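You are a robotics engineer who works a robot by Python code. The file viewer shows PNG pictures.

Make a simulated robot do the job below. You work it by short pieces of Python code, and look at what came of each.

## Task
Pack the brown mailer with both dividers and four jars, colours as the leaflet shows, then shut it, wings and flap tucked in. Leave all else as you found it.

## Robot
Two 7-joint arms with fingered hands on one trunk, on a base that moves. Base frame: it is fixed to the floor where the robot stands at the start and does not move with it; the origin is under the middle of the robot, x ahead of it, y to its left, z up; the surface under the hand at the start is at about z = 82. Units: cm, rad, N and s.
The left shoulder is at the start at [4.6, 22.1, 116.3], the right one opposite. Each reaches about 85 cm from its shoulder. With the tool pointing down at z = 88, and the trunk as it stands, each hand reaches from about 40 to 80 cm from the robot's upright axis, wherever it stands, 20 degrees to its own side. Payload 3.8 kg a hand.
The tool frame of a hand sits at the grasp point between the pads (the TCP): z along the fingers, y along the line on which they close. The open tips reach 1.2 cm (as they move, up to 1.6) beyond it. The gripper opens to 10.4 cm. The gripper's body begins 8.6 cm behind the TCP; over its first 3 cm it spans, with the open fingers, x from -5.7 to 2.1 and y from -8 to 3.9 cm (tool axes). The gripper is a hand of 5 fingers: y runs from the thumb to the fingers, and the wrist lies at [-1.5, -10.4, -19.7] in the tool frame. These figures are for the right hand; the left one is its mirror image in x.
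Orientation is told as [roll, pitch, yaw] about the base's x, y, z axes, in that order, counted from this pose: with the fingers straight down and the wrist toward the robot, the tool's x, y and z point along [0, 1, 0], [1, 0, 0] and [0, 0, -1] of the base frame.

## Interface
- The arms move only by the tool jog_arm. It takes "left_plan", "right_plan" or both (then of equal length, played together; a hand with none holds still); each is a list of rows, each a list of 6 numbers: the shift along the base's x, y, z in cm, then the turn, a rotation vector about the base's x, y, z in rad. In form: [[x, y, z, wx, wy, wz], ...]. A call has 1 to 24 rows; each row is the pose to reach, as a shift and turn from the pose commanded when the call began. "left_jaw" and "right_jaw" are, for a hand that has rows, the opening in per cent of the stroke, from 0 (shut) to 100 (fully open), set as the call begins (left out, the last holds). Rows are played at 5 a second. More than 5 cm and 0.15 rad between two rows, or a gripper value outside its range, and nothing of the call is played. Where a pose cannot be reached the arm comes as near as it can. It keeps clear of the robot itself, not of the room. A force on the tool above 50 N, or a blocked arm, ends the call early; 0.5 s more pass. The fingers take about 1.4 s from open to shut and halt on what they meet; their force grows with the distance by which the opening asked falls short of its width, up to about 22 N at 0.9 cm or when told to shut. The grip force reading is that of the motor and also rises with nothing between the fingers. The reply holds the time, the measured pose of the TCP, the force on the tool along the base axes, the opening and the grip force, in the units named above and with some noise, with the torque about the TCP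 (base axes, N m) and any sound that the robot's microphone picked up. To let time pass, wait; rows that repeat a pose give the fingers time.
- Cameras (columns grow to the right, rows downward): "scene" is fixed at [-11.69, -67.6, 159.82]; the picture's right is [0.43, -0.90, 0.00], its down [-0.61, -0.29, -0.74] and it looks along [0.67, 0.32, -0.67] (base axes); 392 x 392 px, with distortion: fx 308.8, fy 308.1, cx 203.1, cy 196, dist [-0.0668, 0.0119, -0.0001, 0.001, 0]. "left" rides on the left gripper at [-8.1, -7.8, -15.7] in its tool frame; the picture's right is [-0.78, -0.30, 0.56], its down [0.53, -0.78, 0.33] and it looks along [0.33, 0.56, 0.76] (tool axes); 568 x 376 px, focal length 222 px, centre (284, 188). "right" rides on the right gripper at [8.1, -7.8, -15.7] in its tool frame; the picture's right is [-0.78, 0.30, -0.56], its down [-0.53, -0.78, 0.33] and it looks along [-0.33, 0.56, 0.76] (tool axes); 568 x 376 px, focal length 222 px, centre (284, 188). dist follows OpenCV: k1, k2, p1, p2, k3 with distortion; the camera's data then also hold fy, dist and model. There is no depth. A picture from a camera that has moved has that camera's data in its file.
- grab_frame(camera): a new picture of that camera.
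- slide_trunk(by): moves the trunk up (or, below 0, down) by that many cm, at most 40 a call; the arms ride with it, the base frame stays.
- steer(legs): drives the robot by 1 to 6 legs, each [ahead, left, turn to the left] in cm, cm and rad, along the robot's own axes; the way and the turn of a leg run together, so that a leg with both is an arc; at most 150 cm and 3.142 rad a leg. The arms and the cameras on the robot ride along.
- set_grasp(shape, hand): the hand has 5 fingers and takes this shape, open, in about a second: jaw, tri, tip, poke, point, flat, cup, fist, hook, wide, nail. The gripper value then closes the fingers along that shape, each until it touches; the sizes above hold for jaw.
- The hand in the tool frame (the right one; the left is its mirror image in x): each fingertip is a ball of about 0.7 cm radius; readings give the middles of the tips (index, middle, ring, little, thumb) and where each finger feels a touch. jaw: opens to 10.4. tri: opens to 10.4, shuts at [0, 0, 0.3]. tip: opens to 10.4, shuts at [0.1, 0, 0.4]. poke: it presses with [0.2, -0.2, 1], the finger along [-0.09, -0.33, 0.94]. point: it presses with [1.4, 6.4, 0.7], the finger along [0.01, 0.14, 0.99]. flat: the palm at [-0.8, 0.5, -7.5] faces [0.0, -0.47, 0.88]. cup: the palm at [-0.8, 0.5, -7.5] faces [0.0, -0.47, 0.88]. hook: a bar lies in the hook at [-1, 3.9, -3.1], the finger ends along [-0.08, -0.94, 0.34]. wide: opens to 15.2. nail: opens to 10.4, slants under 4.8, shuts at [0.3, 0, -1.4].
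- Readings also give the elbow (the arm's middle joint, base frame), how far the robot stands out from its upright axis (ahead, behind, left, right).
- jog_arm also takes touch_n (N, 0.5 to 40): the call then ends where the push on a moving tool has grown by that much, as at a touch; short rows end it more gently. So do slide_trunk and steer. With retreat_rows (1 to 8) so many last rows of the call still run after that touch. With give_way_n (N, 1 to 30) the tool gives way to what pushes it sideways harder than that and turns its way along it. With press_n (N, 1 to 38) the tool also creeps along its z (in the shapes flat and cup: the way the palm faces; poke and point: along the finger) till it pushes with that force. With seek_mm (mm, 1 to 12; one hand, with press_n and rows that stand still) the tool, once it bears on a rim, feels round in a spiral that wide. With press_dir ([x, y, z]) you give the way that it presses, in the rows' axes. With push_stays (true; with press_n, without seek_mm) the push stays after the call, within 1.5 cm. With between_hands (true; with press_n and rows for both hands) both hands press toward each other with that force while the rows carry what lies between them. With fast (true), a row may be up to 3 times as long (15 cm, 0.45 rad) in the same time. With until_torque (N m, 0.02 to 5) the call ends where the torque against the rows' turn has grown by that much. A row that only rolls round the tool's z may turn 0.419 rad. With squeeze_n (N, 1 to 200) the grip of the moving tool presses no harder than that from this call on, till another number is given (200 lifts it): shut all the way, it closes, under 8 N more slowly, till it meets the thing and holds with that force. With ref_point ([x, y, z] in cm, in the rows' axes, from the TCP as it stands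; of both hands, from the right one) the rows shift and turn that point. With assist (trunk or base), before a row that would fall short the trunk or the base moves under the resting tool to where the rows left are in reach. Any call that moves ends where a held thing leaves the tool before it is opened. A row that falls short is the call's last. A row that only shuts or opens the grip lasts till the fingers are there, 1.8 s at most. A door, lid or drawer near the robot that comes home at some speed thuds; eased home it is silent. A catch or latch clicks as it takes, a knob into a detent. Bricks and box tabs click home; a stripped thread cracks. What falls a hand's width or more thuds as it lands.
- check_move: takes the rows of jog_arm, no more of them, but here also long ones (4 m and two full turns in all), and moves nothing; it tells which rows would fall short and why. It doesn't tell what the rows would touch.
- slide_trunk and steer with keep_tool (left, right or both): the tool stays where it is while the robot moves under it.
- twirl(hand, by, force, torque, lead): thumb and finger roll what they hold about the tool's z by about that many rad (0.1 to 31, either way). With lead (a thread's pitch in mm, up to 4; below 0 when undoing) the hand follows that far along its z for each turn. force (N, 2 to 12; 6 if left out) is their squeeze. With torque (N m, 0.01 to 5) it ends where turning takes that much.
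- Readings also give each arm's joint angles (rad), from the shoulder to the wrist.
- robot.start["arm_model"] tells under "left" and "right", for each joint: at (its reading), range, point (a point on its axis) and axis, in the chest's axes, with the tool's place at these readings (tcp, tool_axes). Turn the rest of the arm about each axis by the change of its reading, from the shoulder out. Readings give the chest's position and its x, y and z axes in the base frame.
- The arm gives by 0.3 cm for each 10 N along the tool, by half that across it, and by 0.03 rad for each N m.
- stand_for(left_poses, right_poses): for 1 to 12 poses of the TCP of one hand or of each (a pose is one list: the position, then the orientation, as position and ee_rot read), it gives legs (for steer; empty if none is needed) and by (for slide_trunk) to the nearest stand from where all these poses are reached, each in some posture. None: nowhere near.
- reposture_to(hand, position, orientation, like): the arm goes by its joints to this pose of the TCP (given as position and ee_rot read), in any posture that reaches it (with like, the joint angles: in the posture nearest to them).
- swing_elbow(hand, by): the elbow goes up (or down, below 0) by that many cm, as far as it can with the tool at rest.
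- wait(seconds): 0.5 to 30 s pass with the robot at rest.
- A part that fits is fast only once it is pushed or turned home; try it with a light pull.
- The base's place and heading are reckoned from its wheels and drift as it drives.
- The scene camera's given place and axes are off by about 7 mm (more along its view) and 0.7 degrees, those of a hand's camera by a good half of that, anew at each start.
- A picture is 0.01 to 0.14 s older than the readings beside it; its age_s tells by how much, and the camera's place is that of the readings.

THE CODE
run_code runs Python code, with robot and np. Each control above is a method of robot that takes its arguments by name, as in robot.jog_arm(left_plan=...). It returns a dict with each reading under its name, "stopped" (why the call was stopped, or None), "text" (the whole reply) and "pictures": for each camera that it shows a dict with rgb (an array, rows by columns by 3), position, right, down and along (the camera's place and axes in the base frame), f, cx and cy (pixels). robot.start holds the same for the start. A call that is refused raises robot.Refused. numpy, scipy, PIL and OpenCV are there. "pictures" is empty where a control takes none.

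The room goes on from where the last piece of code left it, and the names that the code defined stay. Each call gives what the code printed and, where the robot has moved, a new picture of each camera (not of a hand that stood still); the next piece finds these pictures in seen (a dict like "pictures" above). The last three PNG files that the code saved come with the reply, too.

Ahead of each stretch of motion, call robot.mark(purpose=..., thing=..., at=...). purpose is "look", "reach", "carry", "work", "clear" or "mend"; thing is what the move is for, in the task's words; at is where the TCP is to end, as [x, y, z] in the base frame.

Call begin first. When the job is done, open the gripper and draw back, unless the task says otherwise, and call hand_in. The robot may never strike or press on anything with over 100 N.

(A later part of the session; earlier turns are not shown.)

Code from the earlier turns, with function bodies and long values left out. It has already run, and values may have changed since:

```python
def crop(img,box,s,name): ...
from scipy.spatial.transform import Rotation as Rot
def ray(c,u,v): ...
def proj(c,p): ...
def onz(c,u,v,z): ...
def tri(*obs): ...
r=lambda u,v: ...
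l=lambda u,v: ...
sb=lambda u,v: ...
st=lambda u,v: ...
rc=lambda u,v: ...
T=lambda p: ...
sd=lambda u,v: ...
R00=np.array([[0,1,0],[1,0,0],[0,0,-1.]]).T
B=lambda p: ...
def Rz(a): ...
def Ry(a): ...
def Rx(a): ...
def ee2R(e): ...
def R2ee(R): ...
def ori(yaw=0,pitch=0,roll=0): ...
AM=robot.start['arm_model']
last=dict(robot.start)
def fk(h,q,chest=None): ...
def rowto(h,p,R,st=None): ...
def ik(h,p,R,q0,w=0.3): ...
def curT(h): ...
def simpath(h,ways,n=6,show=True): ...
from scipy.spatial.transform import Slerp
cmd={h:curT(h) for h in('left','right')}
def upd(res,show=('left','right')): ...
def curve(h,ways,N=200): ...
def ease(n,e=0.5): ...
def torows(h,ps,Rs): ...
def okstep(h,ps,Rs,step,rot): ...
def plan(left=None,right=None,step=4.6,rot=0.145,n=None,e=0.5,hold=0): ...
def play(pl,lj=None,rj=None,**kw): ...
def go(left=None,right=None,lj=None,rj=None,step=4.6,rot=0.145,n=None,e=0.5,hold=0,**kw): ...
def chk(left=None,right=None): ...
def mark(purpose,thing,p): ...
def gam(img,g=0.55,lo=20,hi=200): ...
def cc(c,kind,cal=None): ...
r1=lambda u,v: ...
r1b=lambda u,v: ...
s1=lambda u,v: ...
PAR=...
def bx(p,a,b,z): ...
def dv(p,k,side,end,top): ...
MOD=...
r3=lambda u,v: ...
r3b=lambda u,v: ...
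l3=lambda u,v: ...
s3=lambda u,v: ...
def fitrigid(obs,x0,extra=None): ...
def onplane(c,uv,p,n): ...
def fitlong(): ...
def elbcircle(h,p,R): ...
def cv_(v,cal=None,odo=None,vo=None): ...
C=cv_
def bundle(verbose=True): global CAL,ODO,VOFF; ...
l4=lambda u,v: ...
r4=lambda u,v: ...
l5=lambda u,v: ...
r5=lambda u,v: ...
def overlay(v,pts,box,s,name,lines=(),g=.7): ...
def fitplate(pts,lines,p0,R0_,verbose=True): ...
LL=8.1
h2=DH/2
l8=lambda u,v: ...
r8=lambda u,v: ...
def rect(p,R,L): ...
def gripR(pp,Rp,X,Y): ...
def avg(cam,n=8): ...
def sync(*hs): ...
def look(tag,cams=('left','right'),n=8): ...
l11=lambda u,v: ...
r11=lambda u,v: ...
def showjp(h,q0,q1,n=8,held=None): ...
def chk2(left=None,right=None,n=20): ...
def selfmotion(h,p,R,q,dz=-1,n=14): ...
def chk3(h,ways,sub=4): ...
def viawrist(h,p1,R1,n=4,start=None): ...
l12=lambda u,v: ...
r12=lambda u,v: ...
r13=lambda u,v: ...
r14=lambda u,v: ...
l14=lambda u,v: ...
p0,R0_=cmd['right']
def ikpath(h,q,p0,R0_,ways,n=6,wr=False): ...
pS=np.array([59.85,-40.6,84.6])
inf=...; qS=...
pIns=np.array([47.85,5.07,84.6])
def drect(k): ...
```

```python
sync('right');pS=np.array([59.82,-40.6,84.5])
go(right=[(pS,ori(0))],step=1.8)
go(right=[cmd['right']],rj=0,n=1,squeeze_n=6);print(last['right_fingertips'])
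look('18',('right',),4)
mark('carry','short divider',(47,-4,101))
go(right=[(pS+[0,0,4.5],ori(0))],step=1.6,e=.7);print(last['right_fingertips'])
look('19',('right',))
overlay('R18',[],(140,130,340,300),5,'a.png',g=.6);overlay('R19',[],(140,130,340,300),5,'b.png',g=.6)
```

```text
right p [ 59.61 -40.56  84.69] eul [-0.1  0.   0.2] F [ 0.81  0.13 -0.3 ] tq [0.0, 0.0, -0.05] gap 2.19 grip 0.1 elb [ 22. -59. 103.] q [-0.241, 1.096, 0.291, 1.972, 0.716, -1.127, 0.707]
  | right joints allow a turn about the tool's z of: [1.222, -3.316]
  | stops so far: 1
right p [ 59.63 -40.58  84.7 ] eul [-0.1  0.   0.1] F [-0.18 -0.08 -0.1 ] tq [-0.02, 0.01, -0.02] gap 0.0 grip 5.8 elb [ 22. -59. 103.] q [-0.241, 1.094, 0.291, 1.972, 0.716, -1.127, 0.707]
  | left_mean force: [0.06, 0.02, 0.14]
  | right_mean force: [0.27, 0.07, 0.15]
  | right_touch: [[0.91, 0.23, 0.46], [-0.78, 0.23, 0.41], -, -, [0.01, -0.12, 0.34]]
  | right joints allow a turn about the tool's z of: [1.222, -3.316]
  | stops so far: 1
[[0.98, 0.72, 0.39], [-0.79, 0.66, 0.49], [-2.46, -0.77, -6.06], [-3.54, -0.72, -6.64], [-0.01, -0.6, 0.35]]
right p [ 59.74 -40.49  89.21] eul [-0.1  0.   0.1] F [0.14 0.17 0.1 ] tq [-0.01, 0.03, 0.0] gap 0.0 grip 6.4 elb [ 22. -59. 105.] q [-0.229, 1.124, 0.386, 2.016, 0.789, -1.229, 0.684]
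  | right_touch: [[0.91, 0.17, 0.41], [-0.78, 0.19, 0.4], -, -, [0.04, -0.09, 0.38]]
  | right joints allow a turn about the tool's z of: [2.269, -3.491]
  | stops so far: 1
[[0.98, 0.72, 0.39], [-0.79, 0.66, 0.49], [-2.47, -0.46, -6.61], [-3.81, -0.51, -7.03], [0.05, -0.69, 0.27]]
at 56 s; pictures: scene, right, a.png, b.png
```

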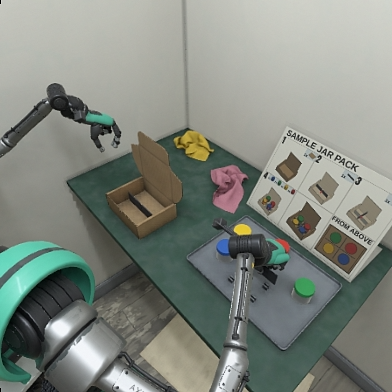

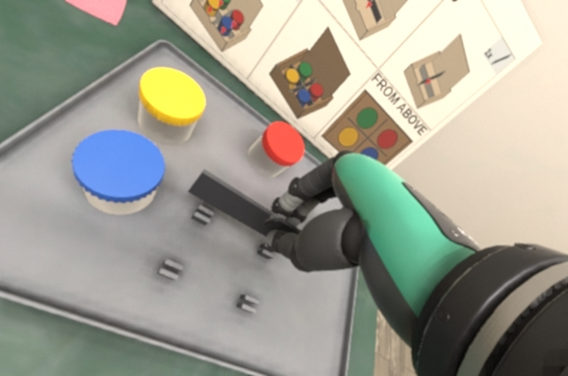

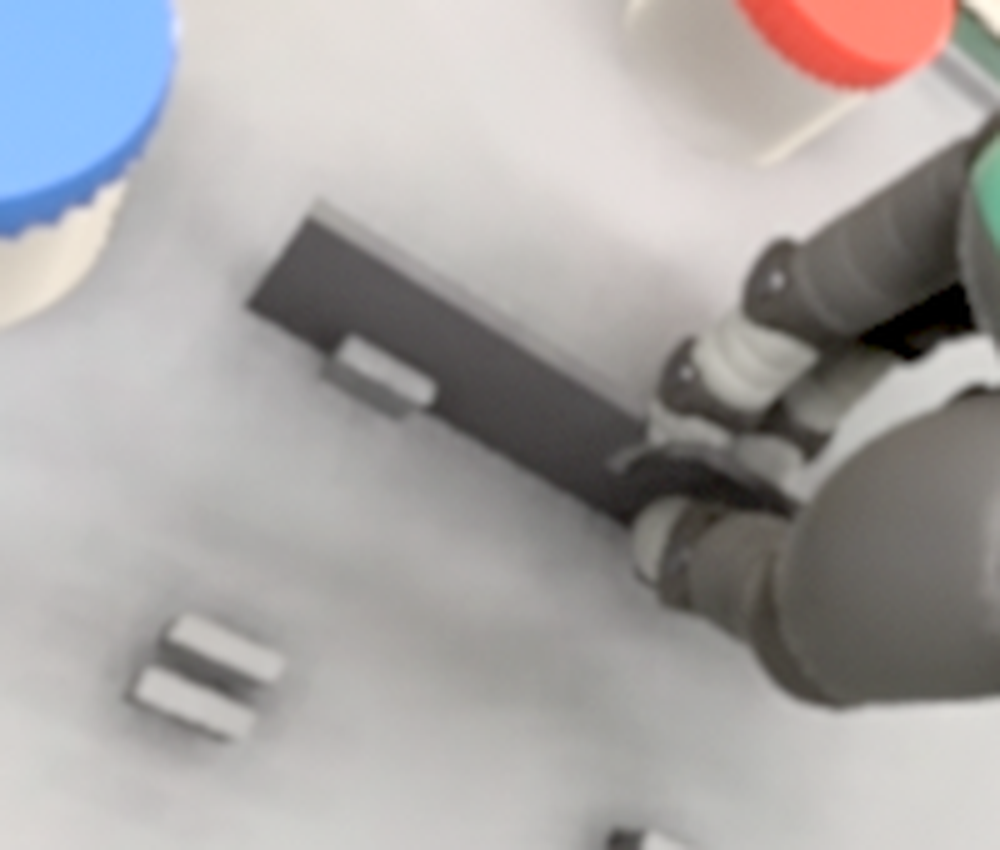

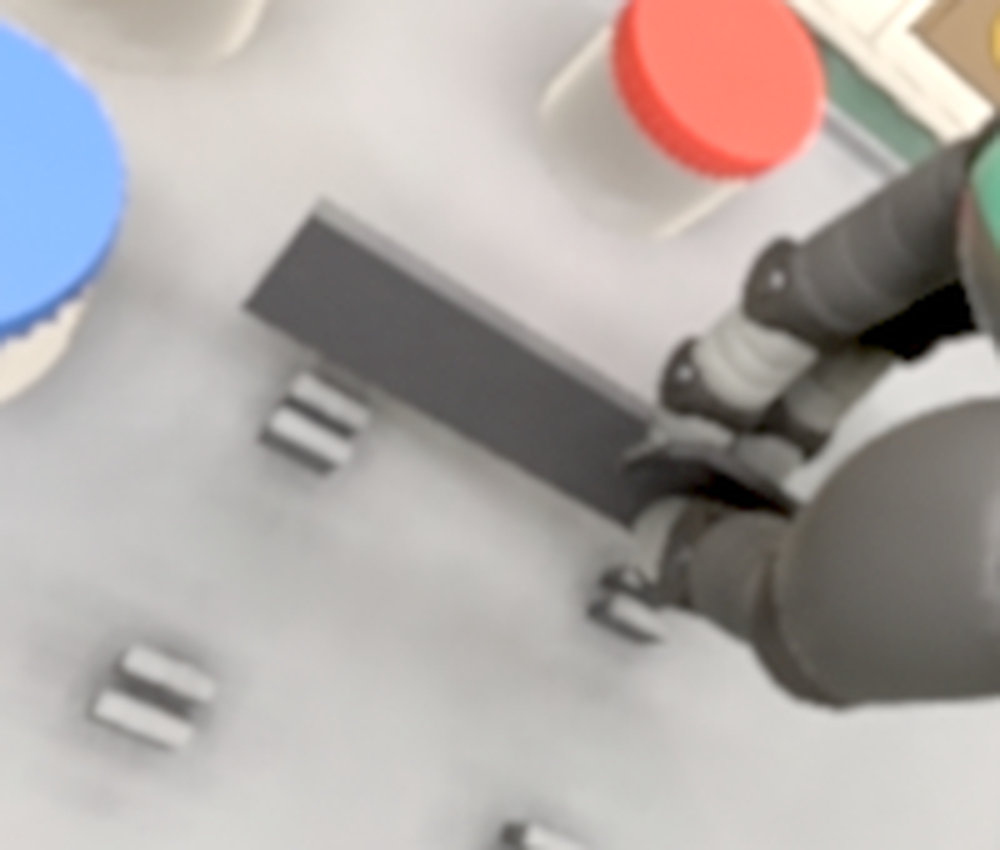

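```python
SL=6.38
def handpts(h,gap=2.5):
    g=gap/2+.8;m=1 if h=='right' else -1
    P=[(.9,g,.4,.8),(-.9,g,.4,.8),(0,-g,.3,.9),(.9,2.6+.62*g,-3.8,1),(-.9,2.6+.62*g,-3.8,1),(.9,2.9,-9,1.2),(-1,2.9,-9,1.2),(-4.6,2,-9,1.2),(-2.7,2.6,-5.2,1),(-4.4,2,-5.8,1),(0,-3.2-.3*g,-5,1.3),(0,-5,-9.5,2),(-1.5,-2.5,-12,3.8),(-1.5,-7,-15.3,4.2),(-1.5,-10.4,-19.7,4.8),(8.1,-7.8,-15.7,.8),(8.7,-8.8,-17.1,2.4)]
    P=np.array(P,float);P[:,0]*=m;return P[:,:3],P[:,3]
def extent(h,pl,gap=2.5):
    P,rr=handpts(h,gap);ps,Rs=pl[h];W=np.array([p+P@R.T for p,R in zip(ps,Rs)])
    near=(W[...,1]+rr>-9.5)&(W[...,1]-rr<19.5)&(W[...,2]-rr<108.5)
    print(h,'n',len(ps),'max u near lid',np.where(near,W[...,0]+rr,0).max().round(1),'max v',(W[...,1]+rr).max().round(1),'min z',(W[...,2]-rr).min().round(1))
pinS=np.array([1.8,.05,.8]);RinS=np.array([[1,0,0],[0,0,-1],[0,1,0.]]).T
RR=Rz(10)@Rx(75)@ori(15);pR=np.array([46.5,-5,101.])
def gripL(pc,Rp): return pc+Rp@np.array([3.0,-.3,0]),np.array([-Rp[:,0],Rp[:,2],Rp[:,1]]).T
pL,RL=gripL(pR+RR@pinS,RR@RinS);print(pL,RL,np.linalg.det(RL))
sync()
WL=viawrist('left',pL-5.5*RL[:,2],RL,4);WL=[(p+[-2.5*np.sin(np.pi*(i+1)/4),0,0],R) for i,(p,R) in enumerate(WL)]
WR=[((58.5,-38,94),Rx(8)@ori(2)),((50.5,-21,99),Rz(6)@Rx(45)@ori(9)),(pR,RR)]
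pl_=plan(left=WL,right=WR);extent('left',pl_);extent('right',pl_);print(chk2(left=WL,right=WR))
print(ikpath('left',np.array(last['left_joint angles']),*curT('left'),WL,3),ikpath('right',np.array(last['right_joint angles']),*curT('right'),WR,3))
```

```text
[ 44.93  -2.98 105.21] [[ 0.3   0.94  0.17]
 [-0.2   0.23 -0.95]
 [-0.93  0.25  0.26]] 0.9999999999999999
left n 17 max u near lid 54.2 max v 25.5 min z 89.9
right n 17 max u near lid 52.3 max v -3.2 min z 89.4
every row is in reach
(array([ 0.24,  0.09, -0.15,  1.77,  1.91, -0.9 ,  0.06]), {'err': np.float64(0.0), 'tr': np.float64(4.7), 'ev': 28, 'ez': 88, 'j6': np.float64(0.86), 'mg': np.float64(0.49)}) (array([-0.  ,  0.42, -0.03,  2.25,  1.16, -0.66,  0.6 ]), {'err': np.float64(0.0), 'tr': np.float64(3.4), 'ev': -45, 'ez': 89, 'j6': np.float64(0.66), 'mg': np.float64(0.18)})
at 56 s; pictures: scene
```

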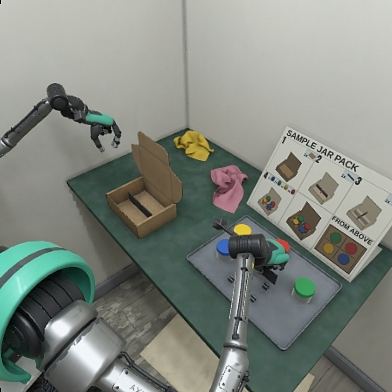

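```python
mark('carry','short divider',pR)
play(pl_);print(last['right_fingertips'])
look('20');pr,Rr=curT('right');p20=pr+Rr@pinS;Rp20=Rr@RinS
overlay('R20',[],(140,130,340,300),5,'a.png',rect(p20,Rp20,SL),g=.6);overlay('L20',[],(200,130,420,330),5.5,'b.png',rect(p20,Rp20,SL),g=.6)
```

```text
left p [ 43.86   2.15 103.78] eul [-105.6  -14.6   14. ] F [-0.29  0.42  1.2 ] tq [0.04, 0.02, -0.01] gap 2.64 grip 0.0 elb [-1. 14. 88.] q [0.265, 0.215, -0.25, 1.773, 2.066, -0.792, -0.012]
right p [ 46.45  -4.84 100.96] eul [ 74.7 -14.3  13.7] F [-0.54  0.75 -0.6 ] tq [-0.02, 0.01, 0.0] gap 0.0 grip 5.8 elb [ 17. -46.  90.] q [-0.003, 0.443, -0.042, 2.251, 1.15, -0.637, 0.63]
  | right_touch: [[0.97, 0.19, 0.38], [-0.81, 0.22, 0.36], -, -, [0.02, -0.15, 0.28]]
  | left joints allow a turn about the tool's z of: [1.92, -3.142]
  | right joints allow a turn about the tool's z of: [2.269, -0.175]
  | stops so far: 1
[[0.98, 0.72, 0.39], [-0.79, 0.66, 0.49], [-2.47, -0.46, -6.61], [-3.81, -0.51, -7.03], [0.05, -0.69, 0.27]]
at 60 s; pictures: scene, right, left, a.png, b.png
```

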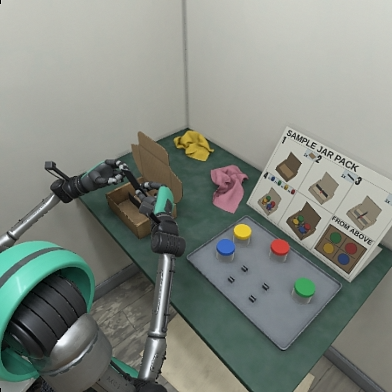

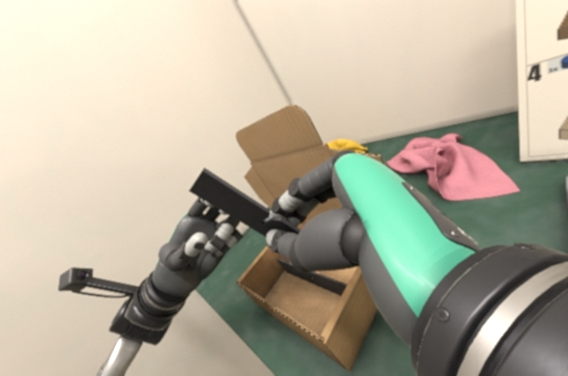

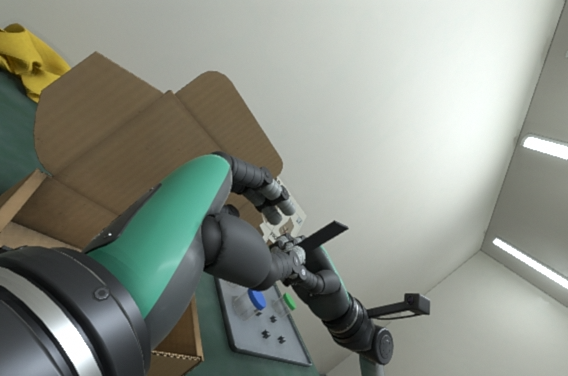

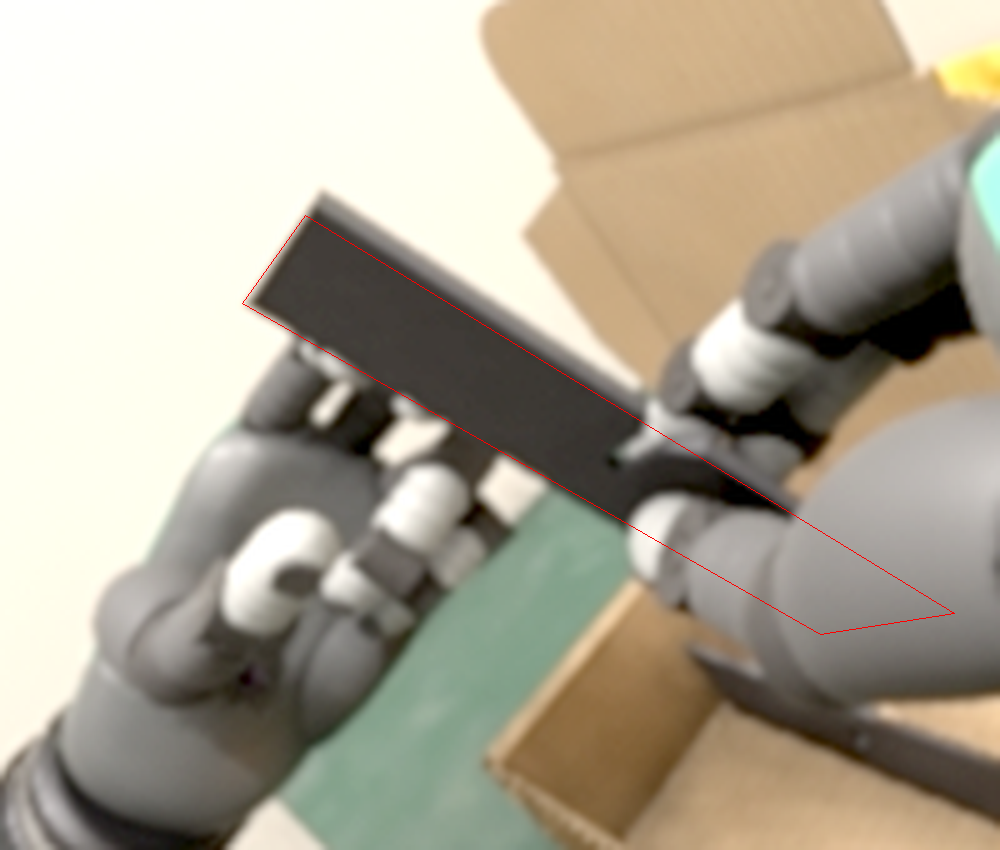

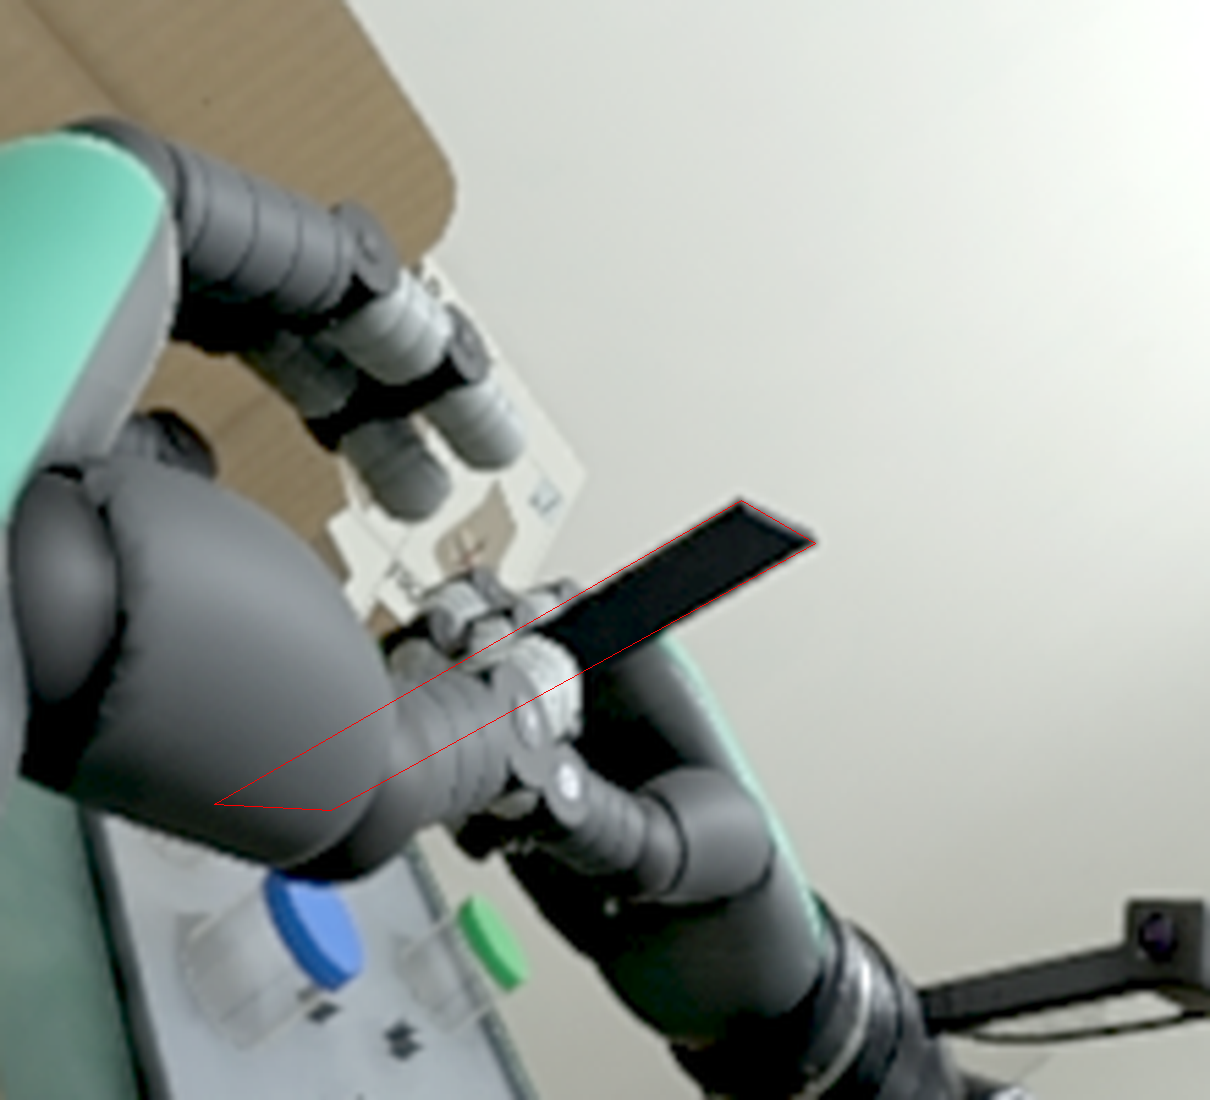

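```python
r20=lambda u,v:(140+u/5,130+v/5);l20=lambda u,v:(200+u/5.5,130+v/5.5)
p20,Rp20=fitplate([('R20',(SL,-h2,-.15),r20(247,303)),('R20',(SL,h2,-.15),r20(315,208)),('R20',(SL,h2,.15),r20(323,189)),('L20',(SL,-h2,.15),l20(741,493)),('L20',(SL,h2,-.15),l20(818,543))],
 [('R20',(SL,-h2,-.15),(-SL,-h2,-.15),r20(625,524)),('R20',(SL,h2,.15),(-SL,h2,.15),r20(640,390)),('L20',(SL,h2,-.15),(-SL,h2,-.15),l20(585,672)),('L20',(SL,-h2,.15),(-SL,-h2,.15),l20(545,612))],p20,Rp20)
print(Rr.T@(p20-pr),Rr.T@Rp20)
pL,RL=gripL(p20,Rp20);sync('left')
mark('reach','short divider',pL)
go(left=[(pL,RL)],step=1.8);print(pL)
look('21');overlay('R21',[],(140,130,340,300),5,'a.png',rect(p20,Rp20,SL),g=.6);overlay('L21',[],(200,130,420,330),5.5,'b.png',rect(p20,Rp20,SL),g=.6)
pl,Rl=curT('left');print(Rl.T@(p20-pl),Rl.T@Rp20)
```

```text
res [-0.4  0.1 -0.2 -0.5  0.3  0.2 -0.2  0.2 -0.2  0.2  0.   0.1  0.4 -0.5] sd [0.02 0.05 0.02 0.41 0.25 0.44]
[1.77 0.13 0.51] [[ 1.    0.   -0.01]
 [ 0.01  0.04  1.  ]
 [ 0.   -1.    0.04]]
left p [ 45.01  -3.14 105.41] eul [-106.   -13.3   15.5] F [ 0.03 -0.32  0.2 ] tq [0.01, 0.04, 0.01] gap 2.64 grip 0.1 elb [ 0. 14. 88.] q [0.29, 0.209, -0.403, 1.847, 1.993, -0.592, 0.047]
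  | right_touch: [[0.93, 0.2, 0.51], [-0.75, 0.18, 0.42], -, -, [-0.05, -0.12, 0.31]]
  | left joints allow a turn about the tool's z of: [2.618, -3.316]
  | stops so far: 1
[ 45.05  -3.07 105.24]
[3.16 0.02 0.19] [[-1.  0.  0.]
 [ 0.  0.  1.]
 [ 0.  1. -0.]]
at 62 s; pictures: scene, left, a.png, b.png
```

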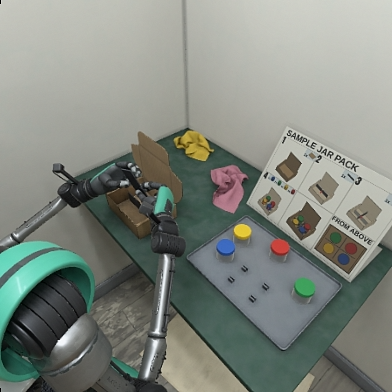

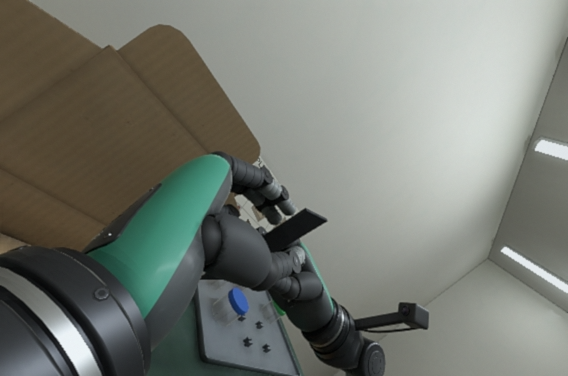

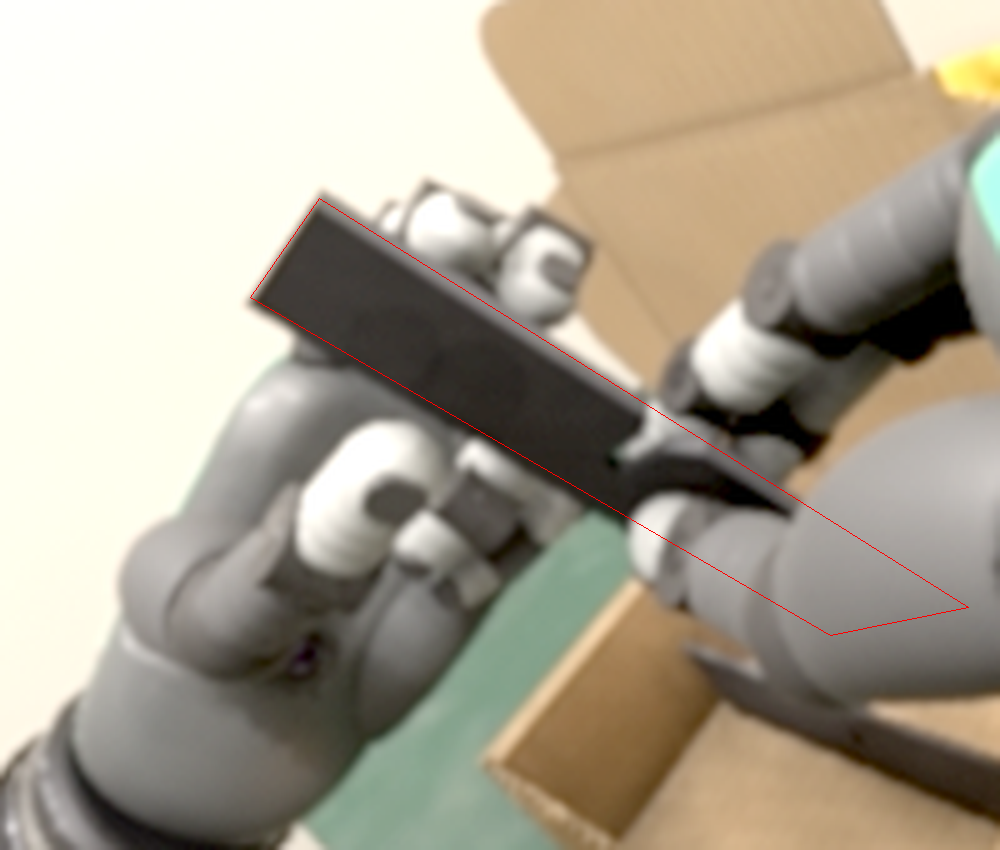

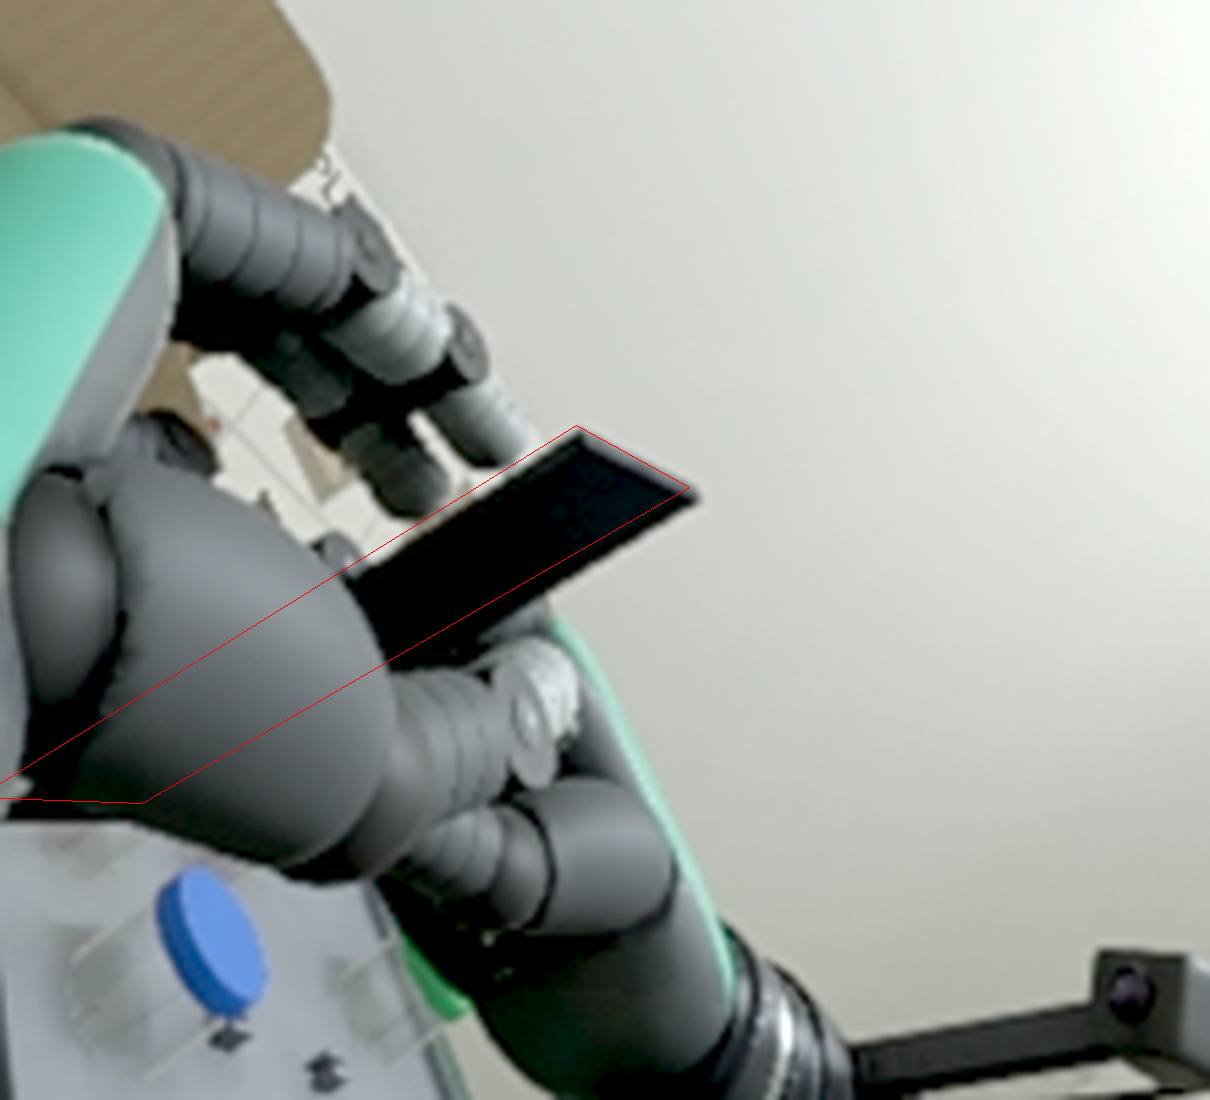

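```python
go(left=[cmd['left']],lj=0,n=1,squeeze_n=6);print(last['left_fingertips'],last['right_fingertips'])
if 'left_touch' in last and last['left_grip_force']>3:
    sync('right');pr,Rr=cmd['right'];mark('clear','short divider',pr-6*Rr[:,2])
    go(right=[(pr,Rr)],rj=22,n=1)
    go(right=[(pr-6*Rr[:,2],Rr)],step=2.5,e=.5);print(last['left_fingertips'])
look('22');overlay('R22',[],(160,160,340,310),6.5,'a.png',rect(p20,Rp20,SL),g=.6);overlay('L22',[],(230,170,360,290),9,'b.png',rect(p20,Rp20,SL),g=.6)
```

```text
left p [ 45.05  -2.97 105.39] eul [-105.9  -13.2   15.5] F [ 0.46 -0.57  0.  ] tq [0.0, -0.05, 0.03] gap 0.0 grip 5.7 elb [-0. 14. 88.] q [0.29, 0.209, -0.401, 1.843, 1.993, -0.593, 0.047]
  | left_mean force: [-0.08, -0.07, 0.09]
  | left_touch: [[-0.89, 0.21, 0.35], [0.86, 0.13, 0.53], -, -, [-0.07, -0.25, 0.21]]
  | right_mean force: [-0.11, 0.2, -0.11]
  | right_touch: [[0.97, 0.2, 0.41], [-0.78, 0.13, 0.38], -, -, [0.0, -0.06, 0.26]]
  | left joints allow a turn about the tool's z of: [2.618, -3.316]
  | stops so far: 1
[[-0.94, 0.72, 0.46], [0.86, 0.77, 0.53], [2.52, -0.78, -5.63], [3.57, -0.83, -6.28], [-0.06, -0.69, 0.37]] [[0.98, 0.72, 0.39], [-0.79, 0.66, 0.49], [-2.47, -0.46, -6.61], [-3.81, -0.51, -7.03], [0.05, -0.69, 0.27]]
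right p [ 46.46  -4.85 100.96] eul [ 74.6 -14.4  13.7] F [-0.18 -0.08 -0.6 ] tq [0.03, 0.0, 0.03] gap 1.92 grip 0.1 elb [ 17. -46.  90.] q [-0.003, 0.443, -0.04, 2.251, 1.148, -0.637, 0.632]
  | left_mean force: [0.1, 0.0, 0.14]
  | left_touch: [[-0.88, 0.19, 0.34], [0.89, 0.1, 0.42], -, -, [-0.01, -0.12, 0.38]]
  | right_mean force: [0.01, -0.03, 0.14]
  | right joints allow a turn about the tool's z of: [2.269, -0.175]
  | stops so far: 1
right p [ 47.65 -10.7  102.49] eul [ 74.6 -14.4  13.7] F [0.12 0.49 0.9 ] tq [-0.01, 0.0, -0.02] gap 1.92 grip 0.1 elb [ 16. -49.  91.] q [-0.091, 0.543, 0.159, 2.272, 1.412, -0.675, 0.527]
  | left_touch: [[-0.96, 0.19, 0.44], [0.87, 0.03, 0.46], -, -, [-0.01, -0.14, 0.43]]
  | right joints allow a turn about the tool's z of: [2.443, -3.316]
  | stops so far: 1
[[-0.94, 0.72, 0.46], [0.93, 0.6, 0.45], [2.47, -0.51, -6.51], [3.71, -0.61, -7.11], [0.05, -0.6, 0.42]]
at 66 s; pictures: scene, right, left, a.png, b.png
```

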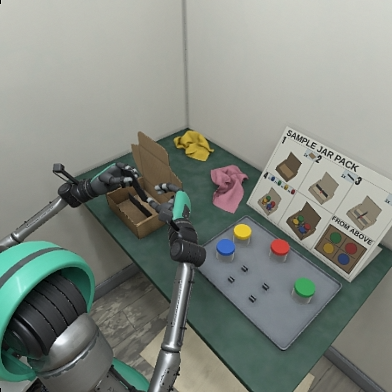

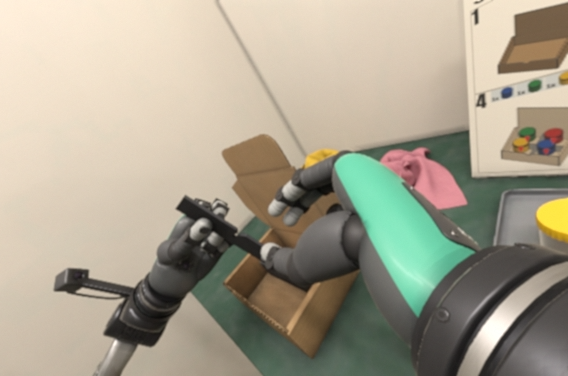

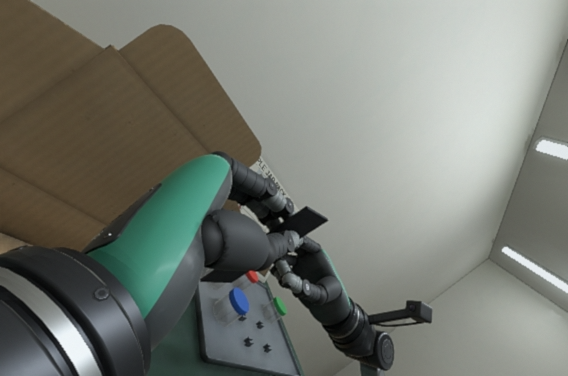

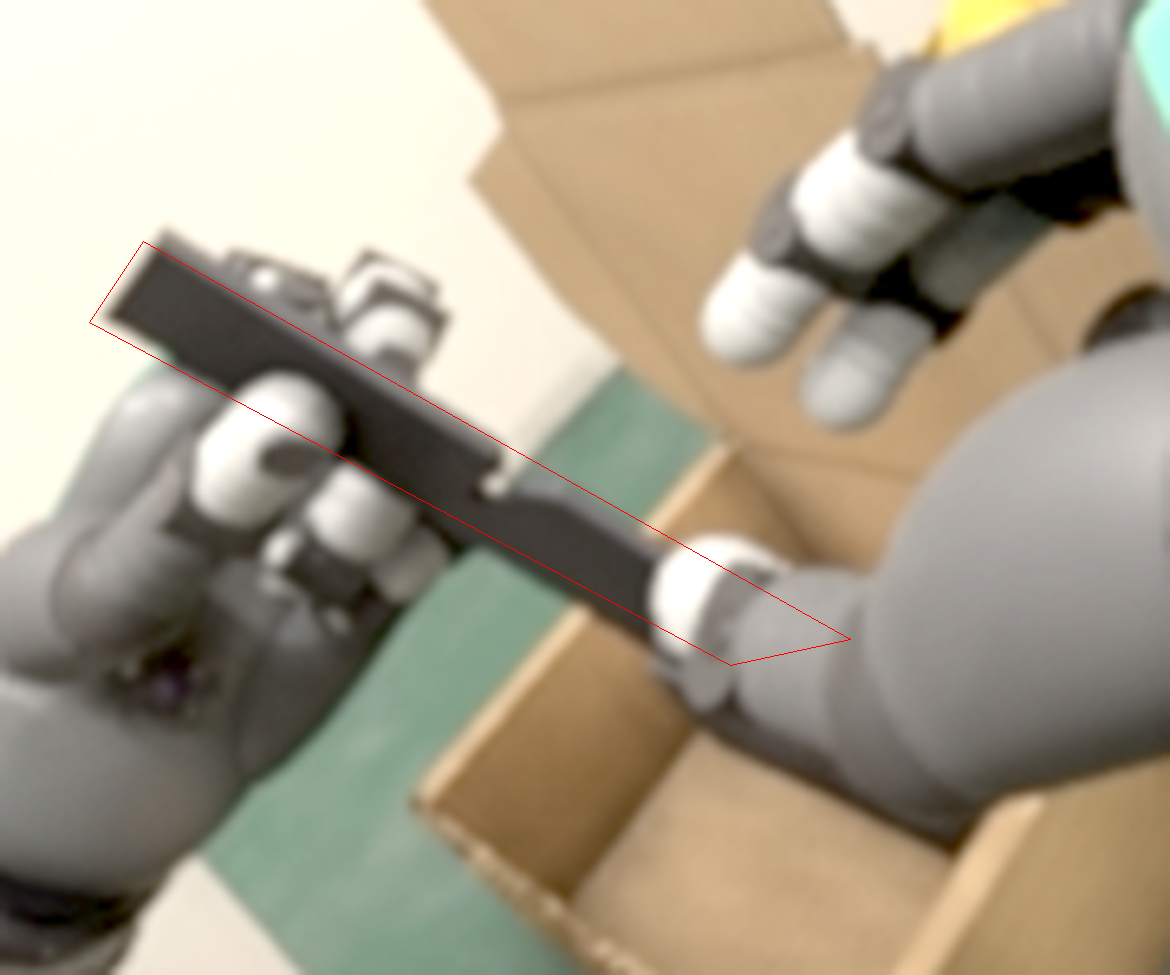

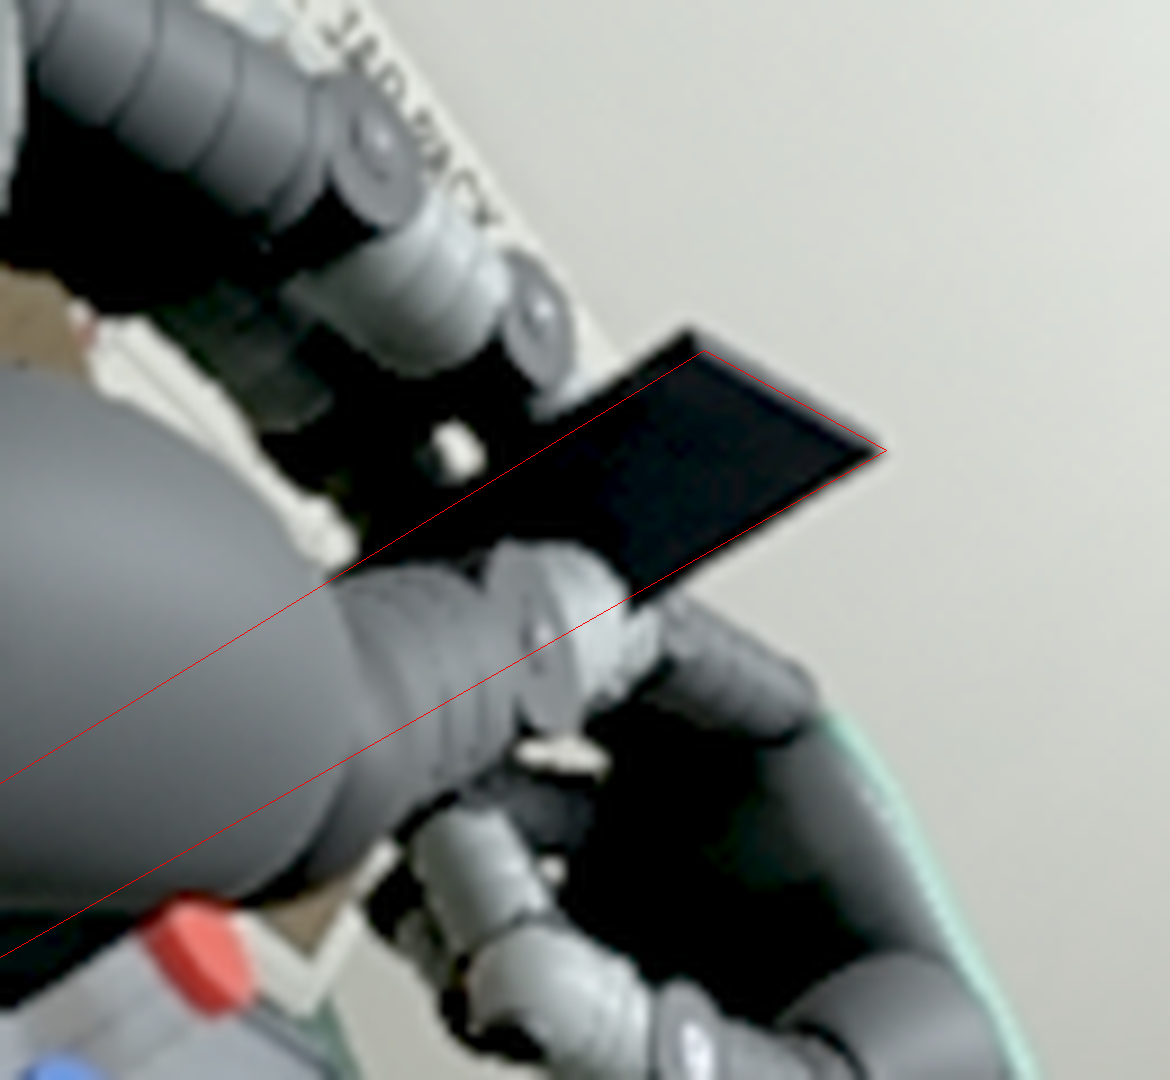

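```python
overlay('L22',[],(195,195,340,300),8,'b.png',g=.5)
```

```text
at 66 s; pictures: b.png
```

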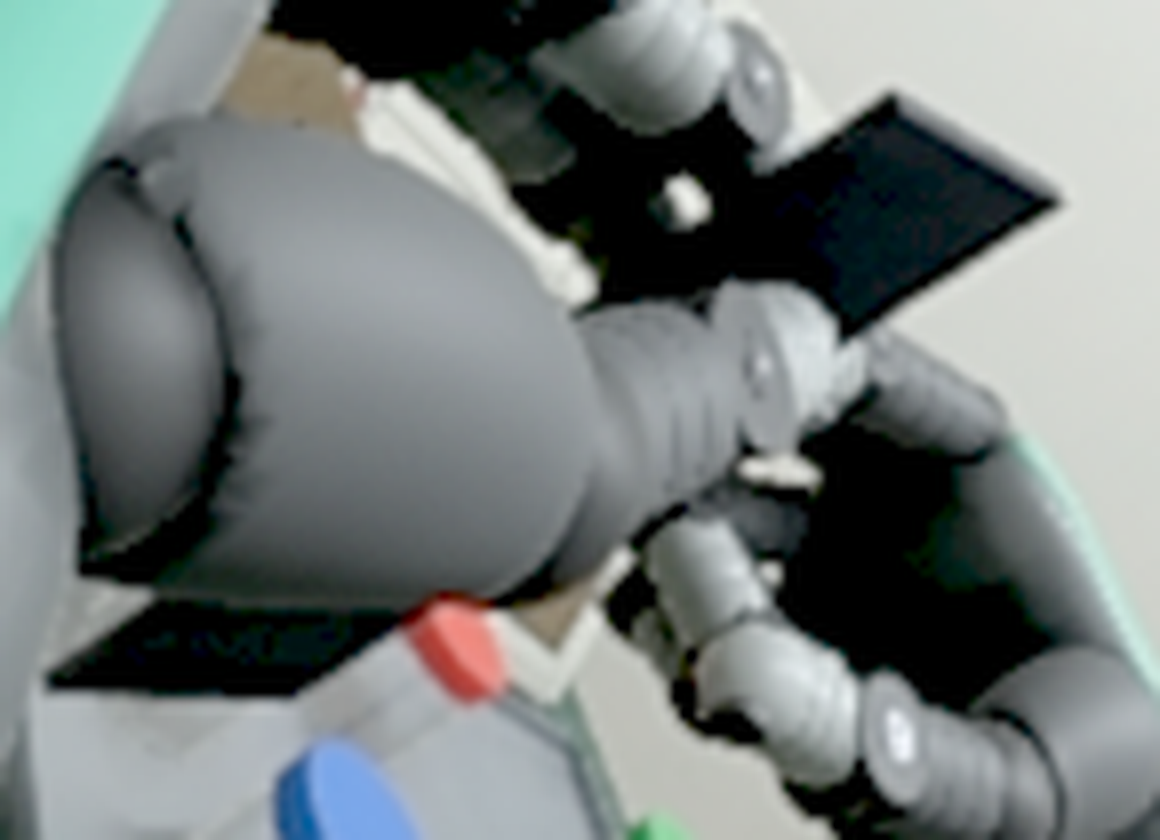

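```python
l22=lambda u,v:(195+u/8,195+v/8);r22=lambda u,v:(160+u/6.5,160+v/6.5)
p22,Rp22=fitplate([('L22',(SL,-h2,.15),l22(896,88)),('L22',(SL,h2,-.15),l22(1063,203)),('L22',(-SL,h2,-.15),l22(293,696)),('L22',(-SL,-h2,-.15),l22(45,688)),('R22',(SL,-h2,-.15),r22(105,315)),('R22',(SL,h2,.15),r22(166,227))],
 [('R22',(SL,-h2,-.15),(-SL,-h2,-.15),r22(640,640)),('R22',(SL,h2,.15),(-SL,h2,.15),r22(660,543)),('L22',(SL,h2,-.15),(-SL,h2,-.15),l22(845,340)),('L22',(SL,-h2,.15),(-SL,-h2,.15),l22(160,594))],p20,Rp20)
pl,Rl=curT('left');pinL=Rl.T@(p22-pl);RinL=Rl.T@Rp22;print(pinL,RinL)
# long divider in the box
r16=lambda u,v:(60+u/4.2,100+v/4.2);l16=lambda u,v:(350+u/5.5,90+v/5.5)
for nm,v,uv,z in[('nLb','R16',r16(417,391),82.1),('nRb','R16',r16(883,740),82.1),('nLt','R16',r16(451,340),85.9),('slot','R16',r16(735,550),85.9),('nLb','L16',l16(206,775),82.1),('nLt','L16',l16(172,748),85.9),('slot','L16',l16(480,561),85.9),('BLf','R16',r16(573,202),82.1),('BRf','R16',r16(990,568),82.1),('spot','R16',r16(578,588),82.1),('spot','L16',l16(461,698),82.1)]: print(nm,v,onz(C(v),*uv,z))
Rgs=np.array([[-1,0,0],[0,0,-1],[0,-1,0.]]).T;pgs=np.array([50.85,5.07,82.1+h2])
RLi=Rgs@RinL.T;pLi=pgs-RLi@pinL;print(pLi,np.degrees(Rot.from_matrix(RLi@R00.T).as_euler('xyz')))
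sync()
sl=Slerp([0,1],Rot.from_matrix([Rl,RLi]))
WL=[((45.5,0,103),sl(.3).as_matrix()),((46.8,4,97),sl(.75).as_matrix()),(pLi+[0,0,8],RLi),(pLi+[0,0,5.2],RLi)]
WR=[((50,-16,100),Rz(15)@Rx(45)@ori(25)),((54.5,-16.5,95),ori(75))]
pl_=plan(left=WL,right=WR);extent('left',pl_,0);extent('right',pl_,2);print(chk2(left=WL,right=WR))
print('plate max u',max((p+R@(pinL+RinL@np.array([a*SL,b*h2,0])))[0] for p,R in zip(*pl_['left']) for a in(1,-1) for b in(1,-1)))
print(ikpath('left',np.array(last['left_joint angles']),*curT('left'),WL+[(pLi,RLi)],3),ikpath('right',np.array(last['right_joint angles']),*curT('right'),WR,3))
```

```text
res [-0.7 -0.1  0.6  0.1 -0.8  0.7 -0.   1.  -0.6  0.2 -0.3 -0.9  0.8  1.9  0.6 -0.4] sd [0.02 0.03 0.02 0.25 0.21 0.49]
[ 3.23 -0.13  0.6 ] [[-1.   -0.01  0.04]
 [ 0.04 -0.02  1.  ]
 [-0.01  1.    0.02]]
nLb R16 [50.71 13.   82.1 ]
nRb R16 [50.71 -3.11 82.1 ]
nLt R16 [50.65 12.9  85.9 ]
slot R16 [50.85  4.88 85.9 ]
nLb L16 [50.65 13.21 82.1 ]
nLt L16 [50.68 13.3  85.9 ]
slot L16 [50.79  5.14 85.9 ]
BLf R16 [58.04 13.86 82.1 ]
BRf R16 [57.8  -4.17 82.1 ]
spot R16 [49.13  6.83 82.1 ]
spot L16 [49.17  6.99 82.1 ]
[47.61  5.09 84.58] [  0.65  -0.93 -92.52]
left n 21 max u near lid 54.7 max v 28.8 min z 88.6
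right n 21 max u near lid 49.9 max v -9.4 min z 93.8
every row is in reach
plate max u 57.245043912895916
(array([ 1.12,  0.22, -0.9 ,  1.07,  1.48, -1.57, -1.38]), {'err': np.float64(0.0), 'tr': np.float64(6.0), 'ev': 21, 'ez': 89, 'j6': np.float64(0.81), 'mg': np.float64(0.32)}) (array([ 0.7 ,  0.88, -0.35,  1.88,  1.31, -1.42, -0.35]), {'err': np.float64(0.0), 'tr': np.float64(4.2), 'ev': -49, 'ez': 93, 'j6': np.float64(0.78), 'mg': np.float64(0.28)})
at 66 s; pictures: scene
```

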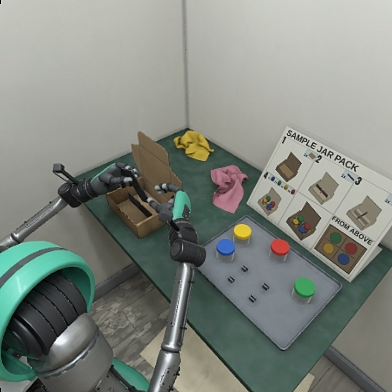

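```python
pgs=np.array([50.83,5.02,82.1+h2]);pLi=pgs-RLi@pinL
WL=[((45.3,0,103),sl(.3).as_matrix()),((46.3,4,97),sl(.75).as_matrix()),(pLi+[-.4,0,8],RLi),(pLi+[0,0,5.2],RLi)]
mark('carry','short divider',pLi)
go(left=WL,right=WR,rj=70,e=.7);print(last['left_fingertips'])
look('23');pl,Rl=curT('left');p23=pl+Rl@pinL;Rp23=Rl@RinL;print(p23,Rp23*57.3)
Rgl=np.array([[0,1,0],[0,0,1],[1,0,0.]]).T;pgl=np.array([50.83,5.02,82.1+h2])
ln=rect(p23,Rp23,SL)+rect(pgl,Rgl,LL)
overlay('R23',[pgl+[0,0,h2],p23+Rp23@[0,h2,0]],(170,30,370,200),6,'a.png',ln,g=.6);overlay('L23',[pgl+[0,0,h2],p23+Rp23@[0,h2,0]],(170,150,400,376),5,'b.png',ln,g=.6)
```

```text
left p [47.7   5.07 89.62] eul [  0.7  -1.3 -92.6] F [-0.11 -0.26 -0.2 ] tq [0.05, -0.01, 0.01] gap 0.0 grip 6.0 elb [ 17.  21. 104.] q [1.176, 0.229, -0.86, 1.122, 1.506, -1.635, -1.306]
right p [ 54.45 -16.43  94.77] eul [ 0.3  0.  75. ] F [-1.17 -0.06  0.4 ] tq [0.05, 0.0, 0.05] gap 6.99 grip 0.1 elb [ 33. -50. 103.] q [0.724, 0.918, -0.4, 1.878, 1.349, -1.382, -0.34]
  | left_touch: [[-0.83, 0.19, 0.38], [0.84, 0.11, 0.33], -, -, [0.08, -0.09, 0.42]]
  | left joints allow a turn about the tool's z of: [0.873, -2.618]
  | right joints allow a turn about the tool's z of: [3.142, -2.793]
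  | stops so far: 1
[[-0.81, 0.65, 0.34], [0.93, 0.6, 0.45], [2.51, -0.44, -6.59], [3.71, -0.61, -7.11], [0.05, -0.6, 0.42]]
[50.93  5.04 89.05] [[-57.3    0.03  -0.06]
 [  0.06  -0.33 -57.3 ]
 [ -0.03 -57.3    0.33]]
at 71 s; pictures: scene, right, left, a.png, b.png
```

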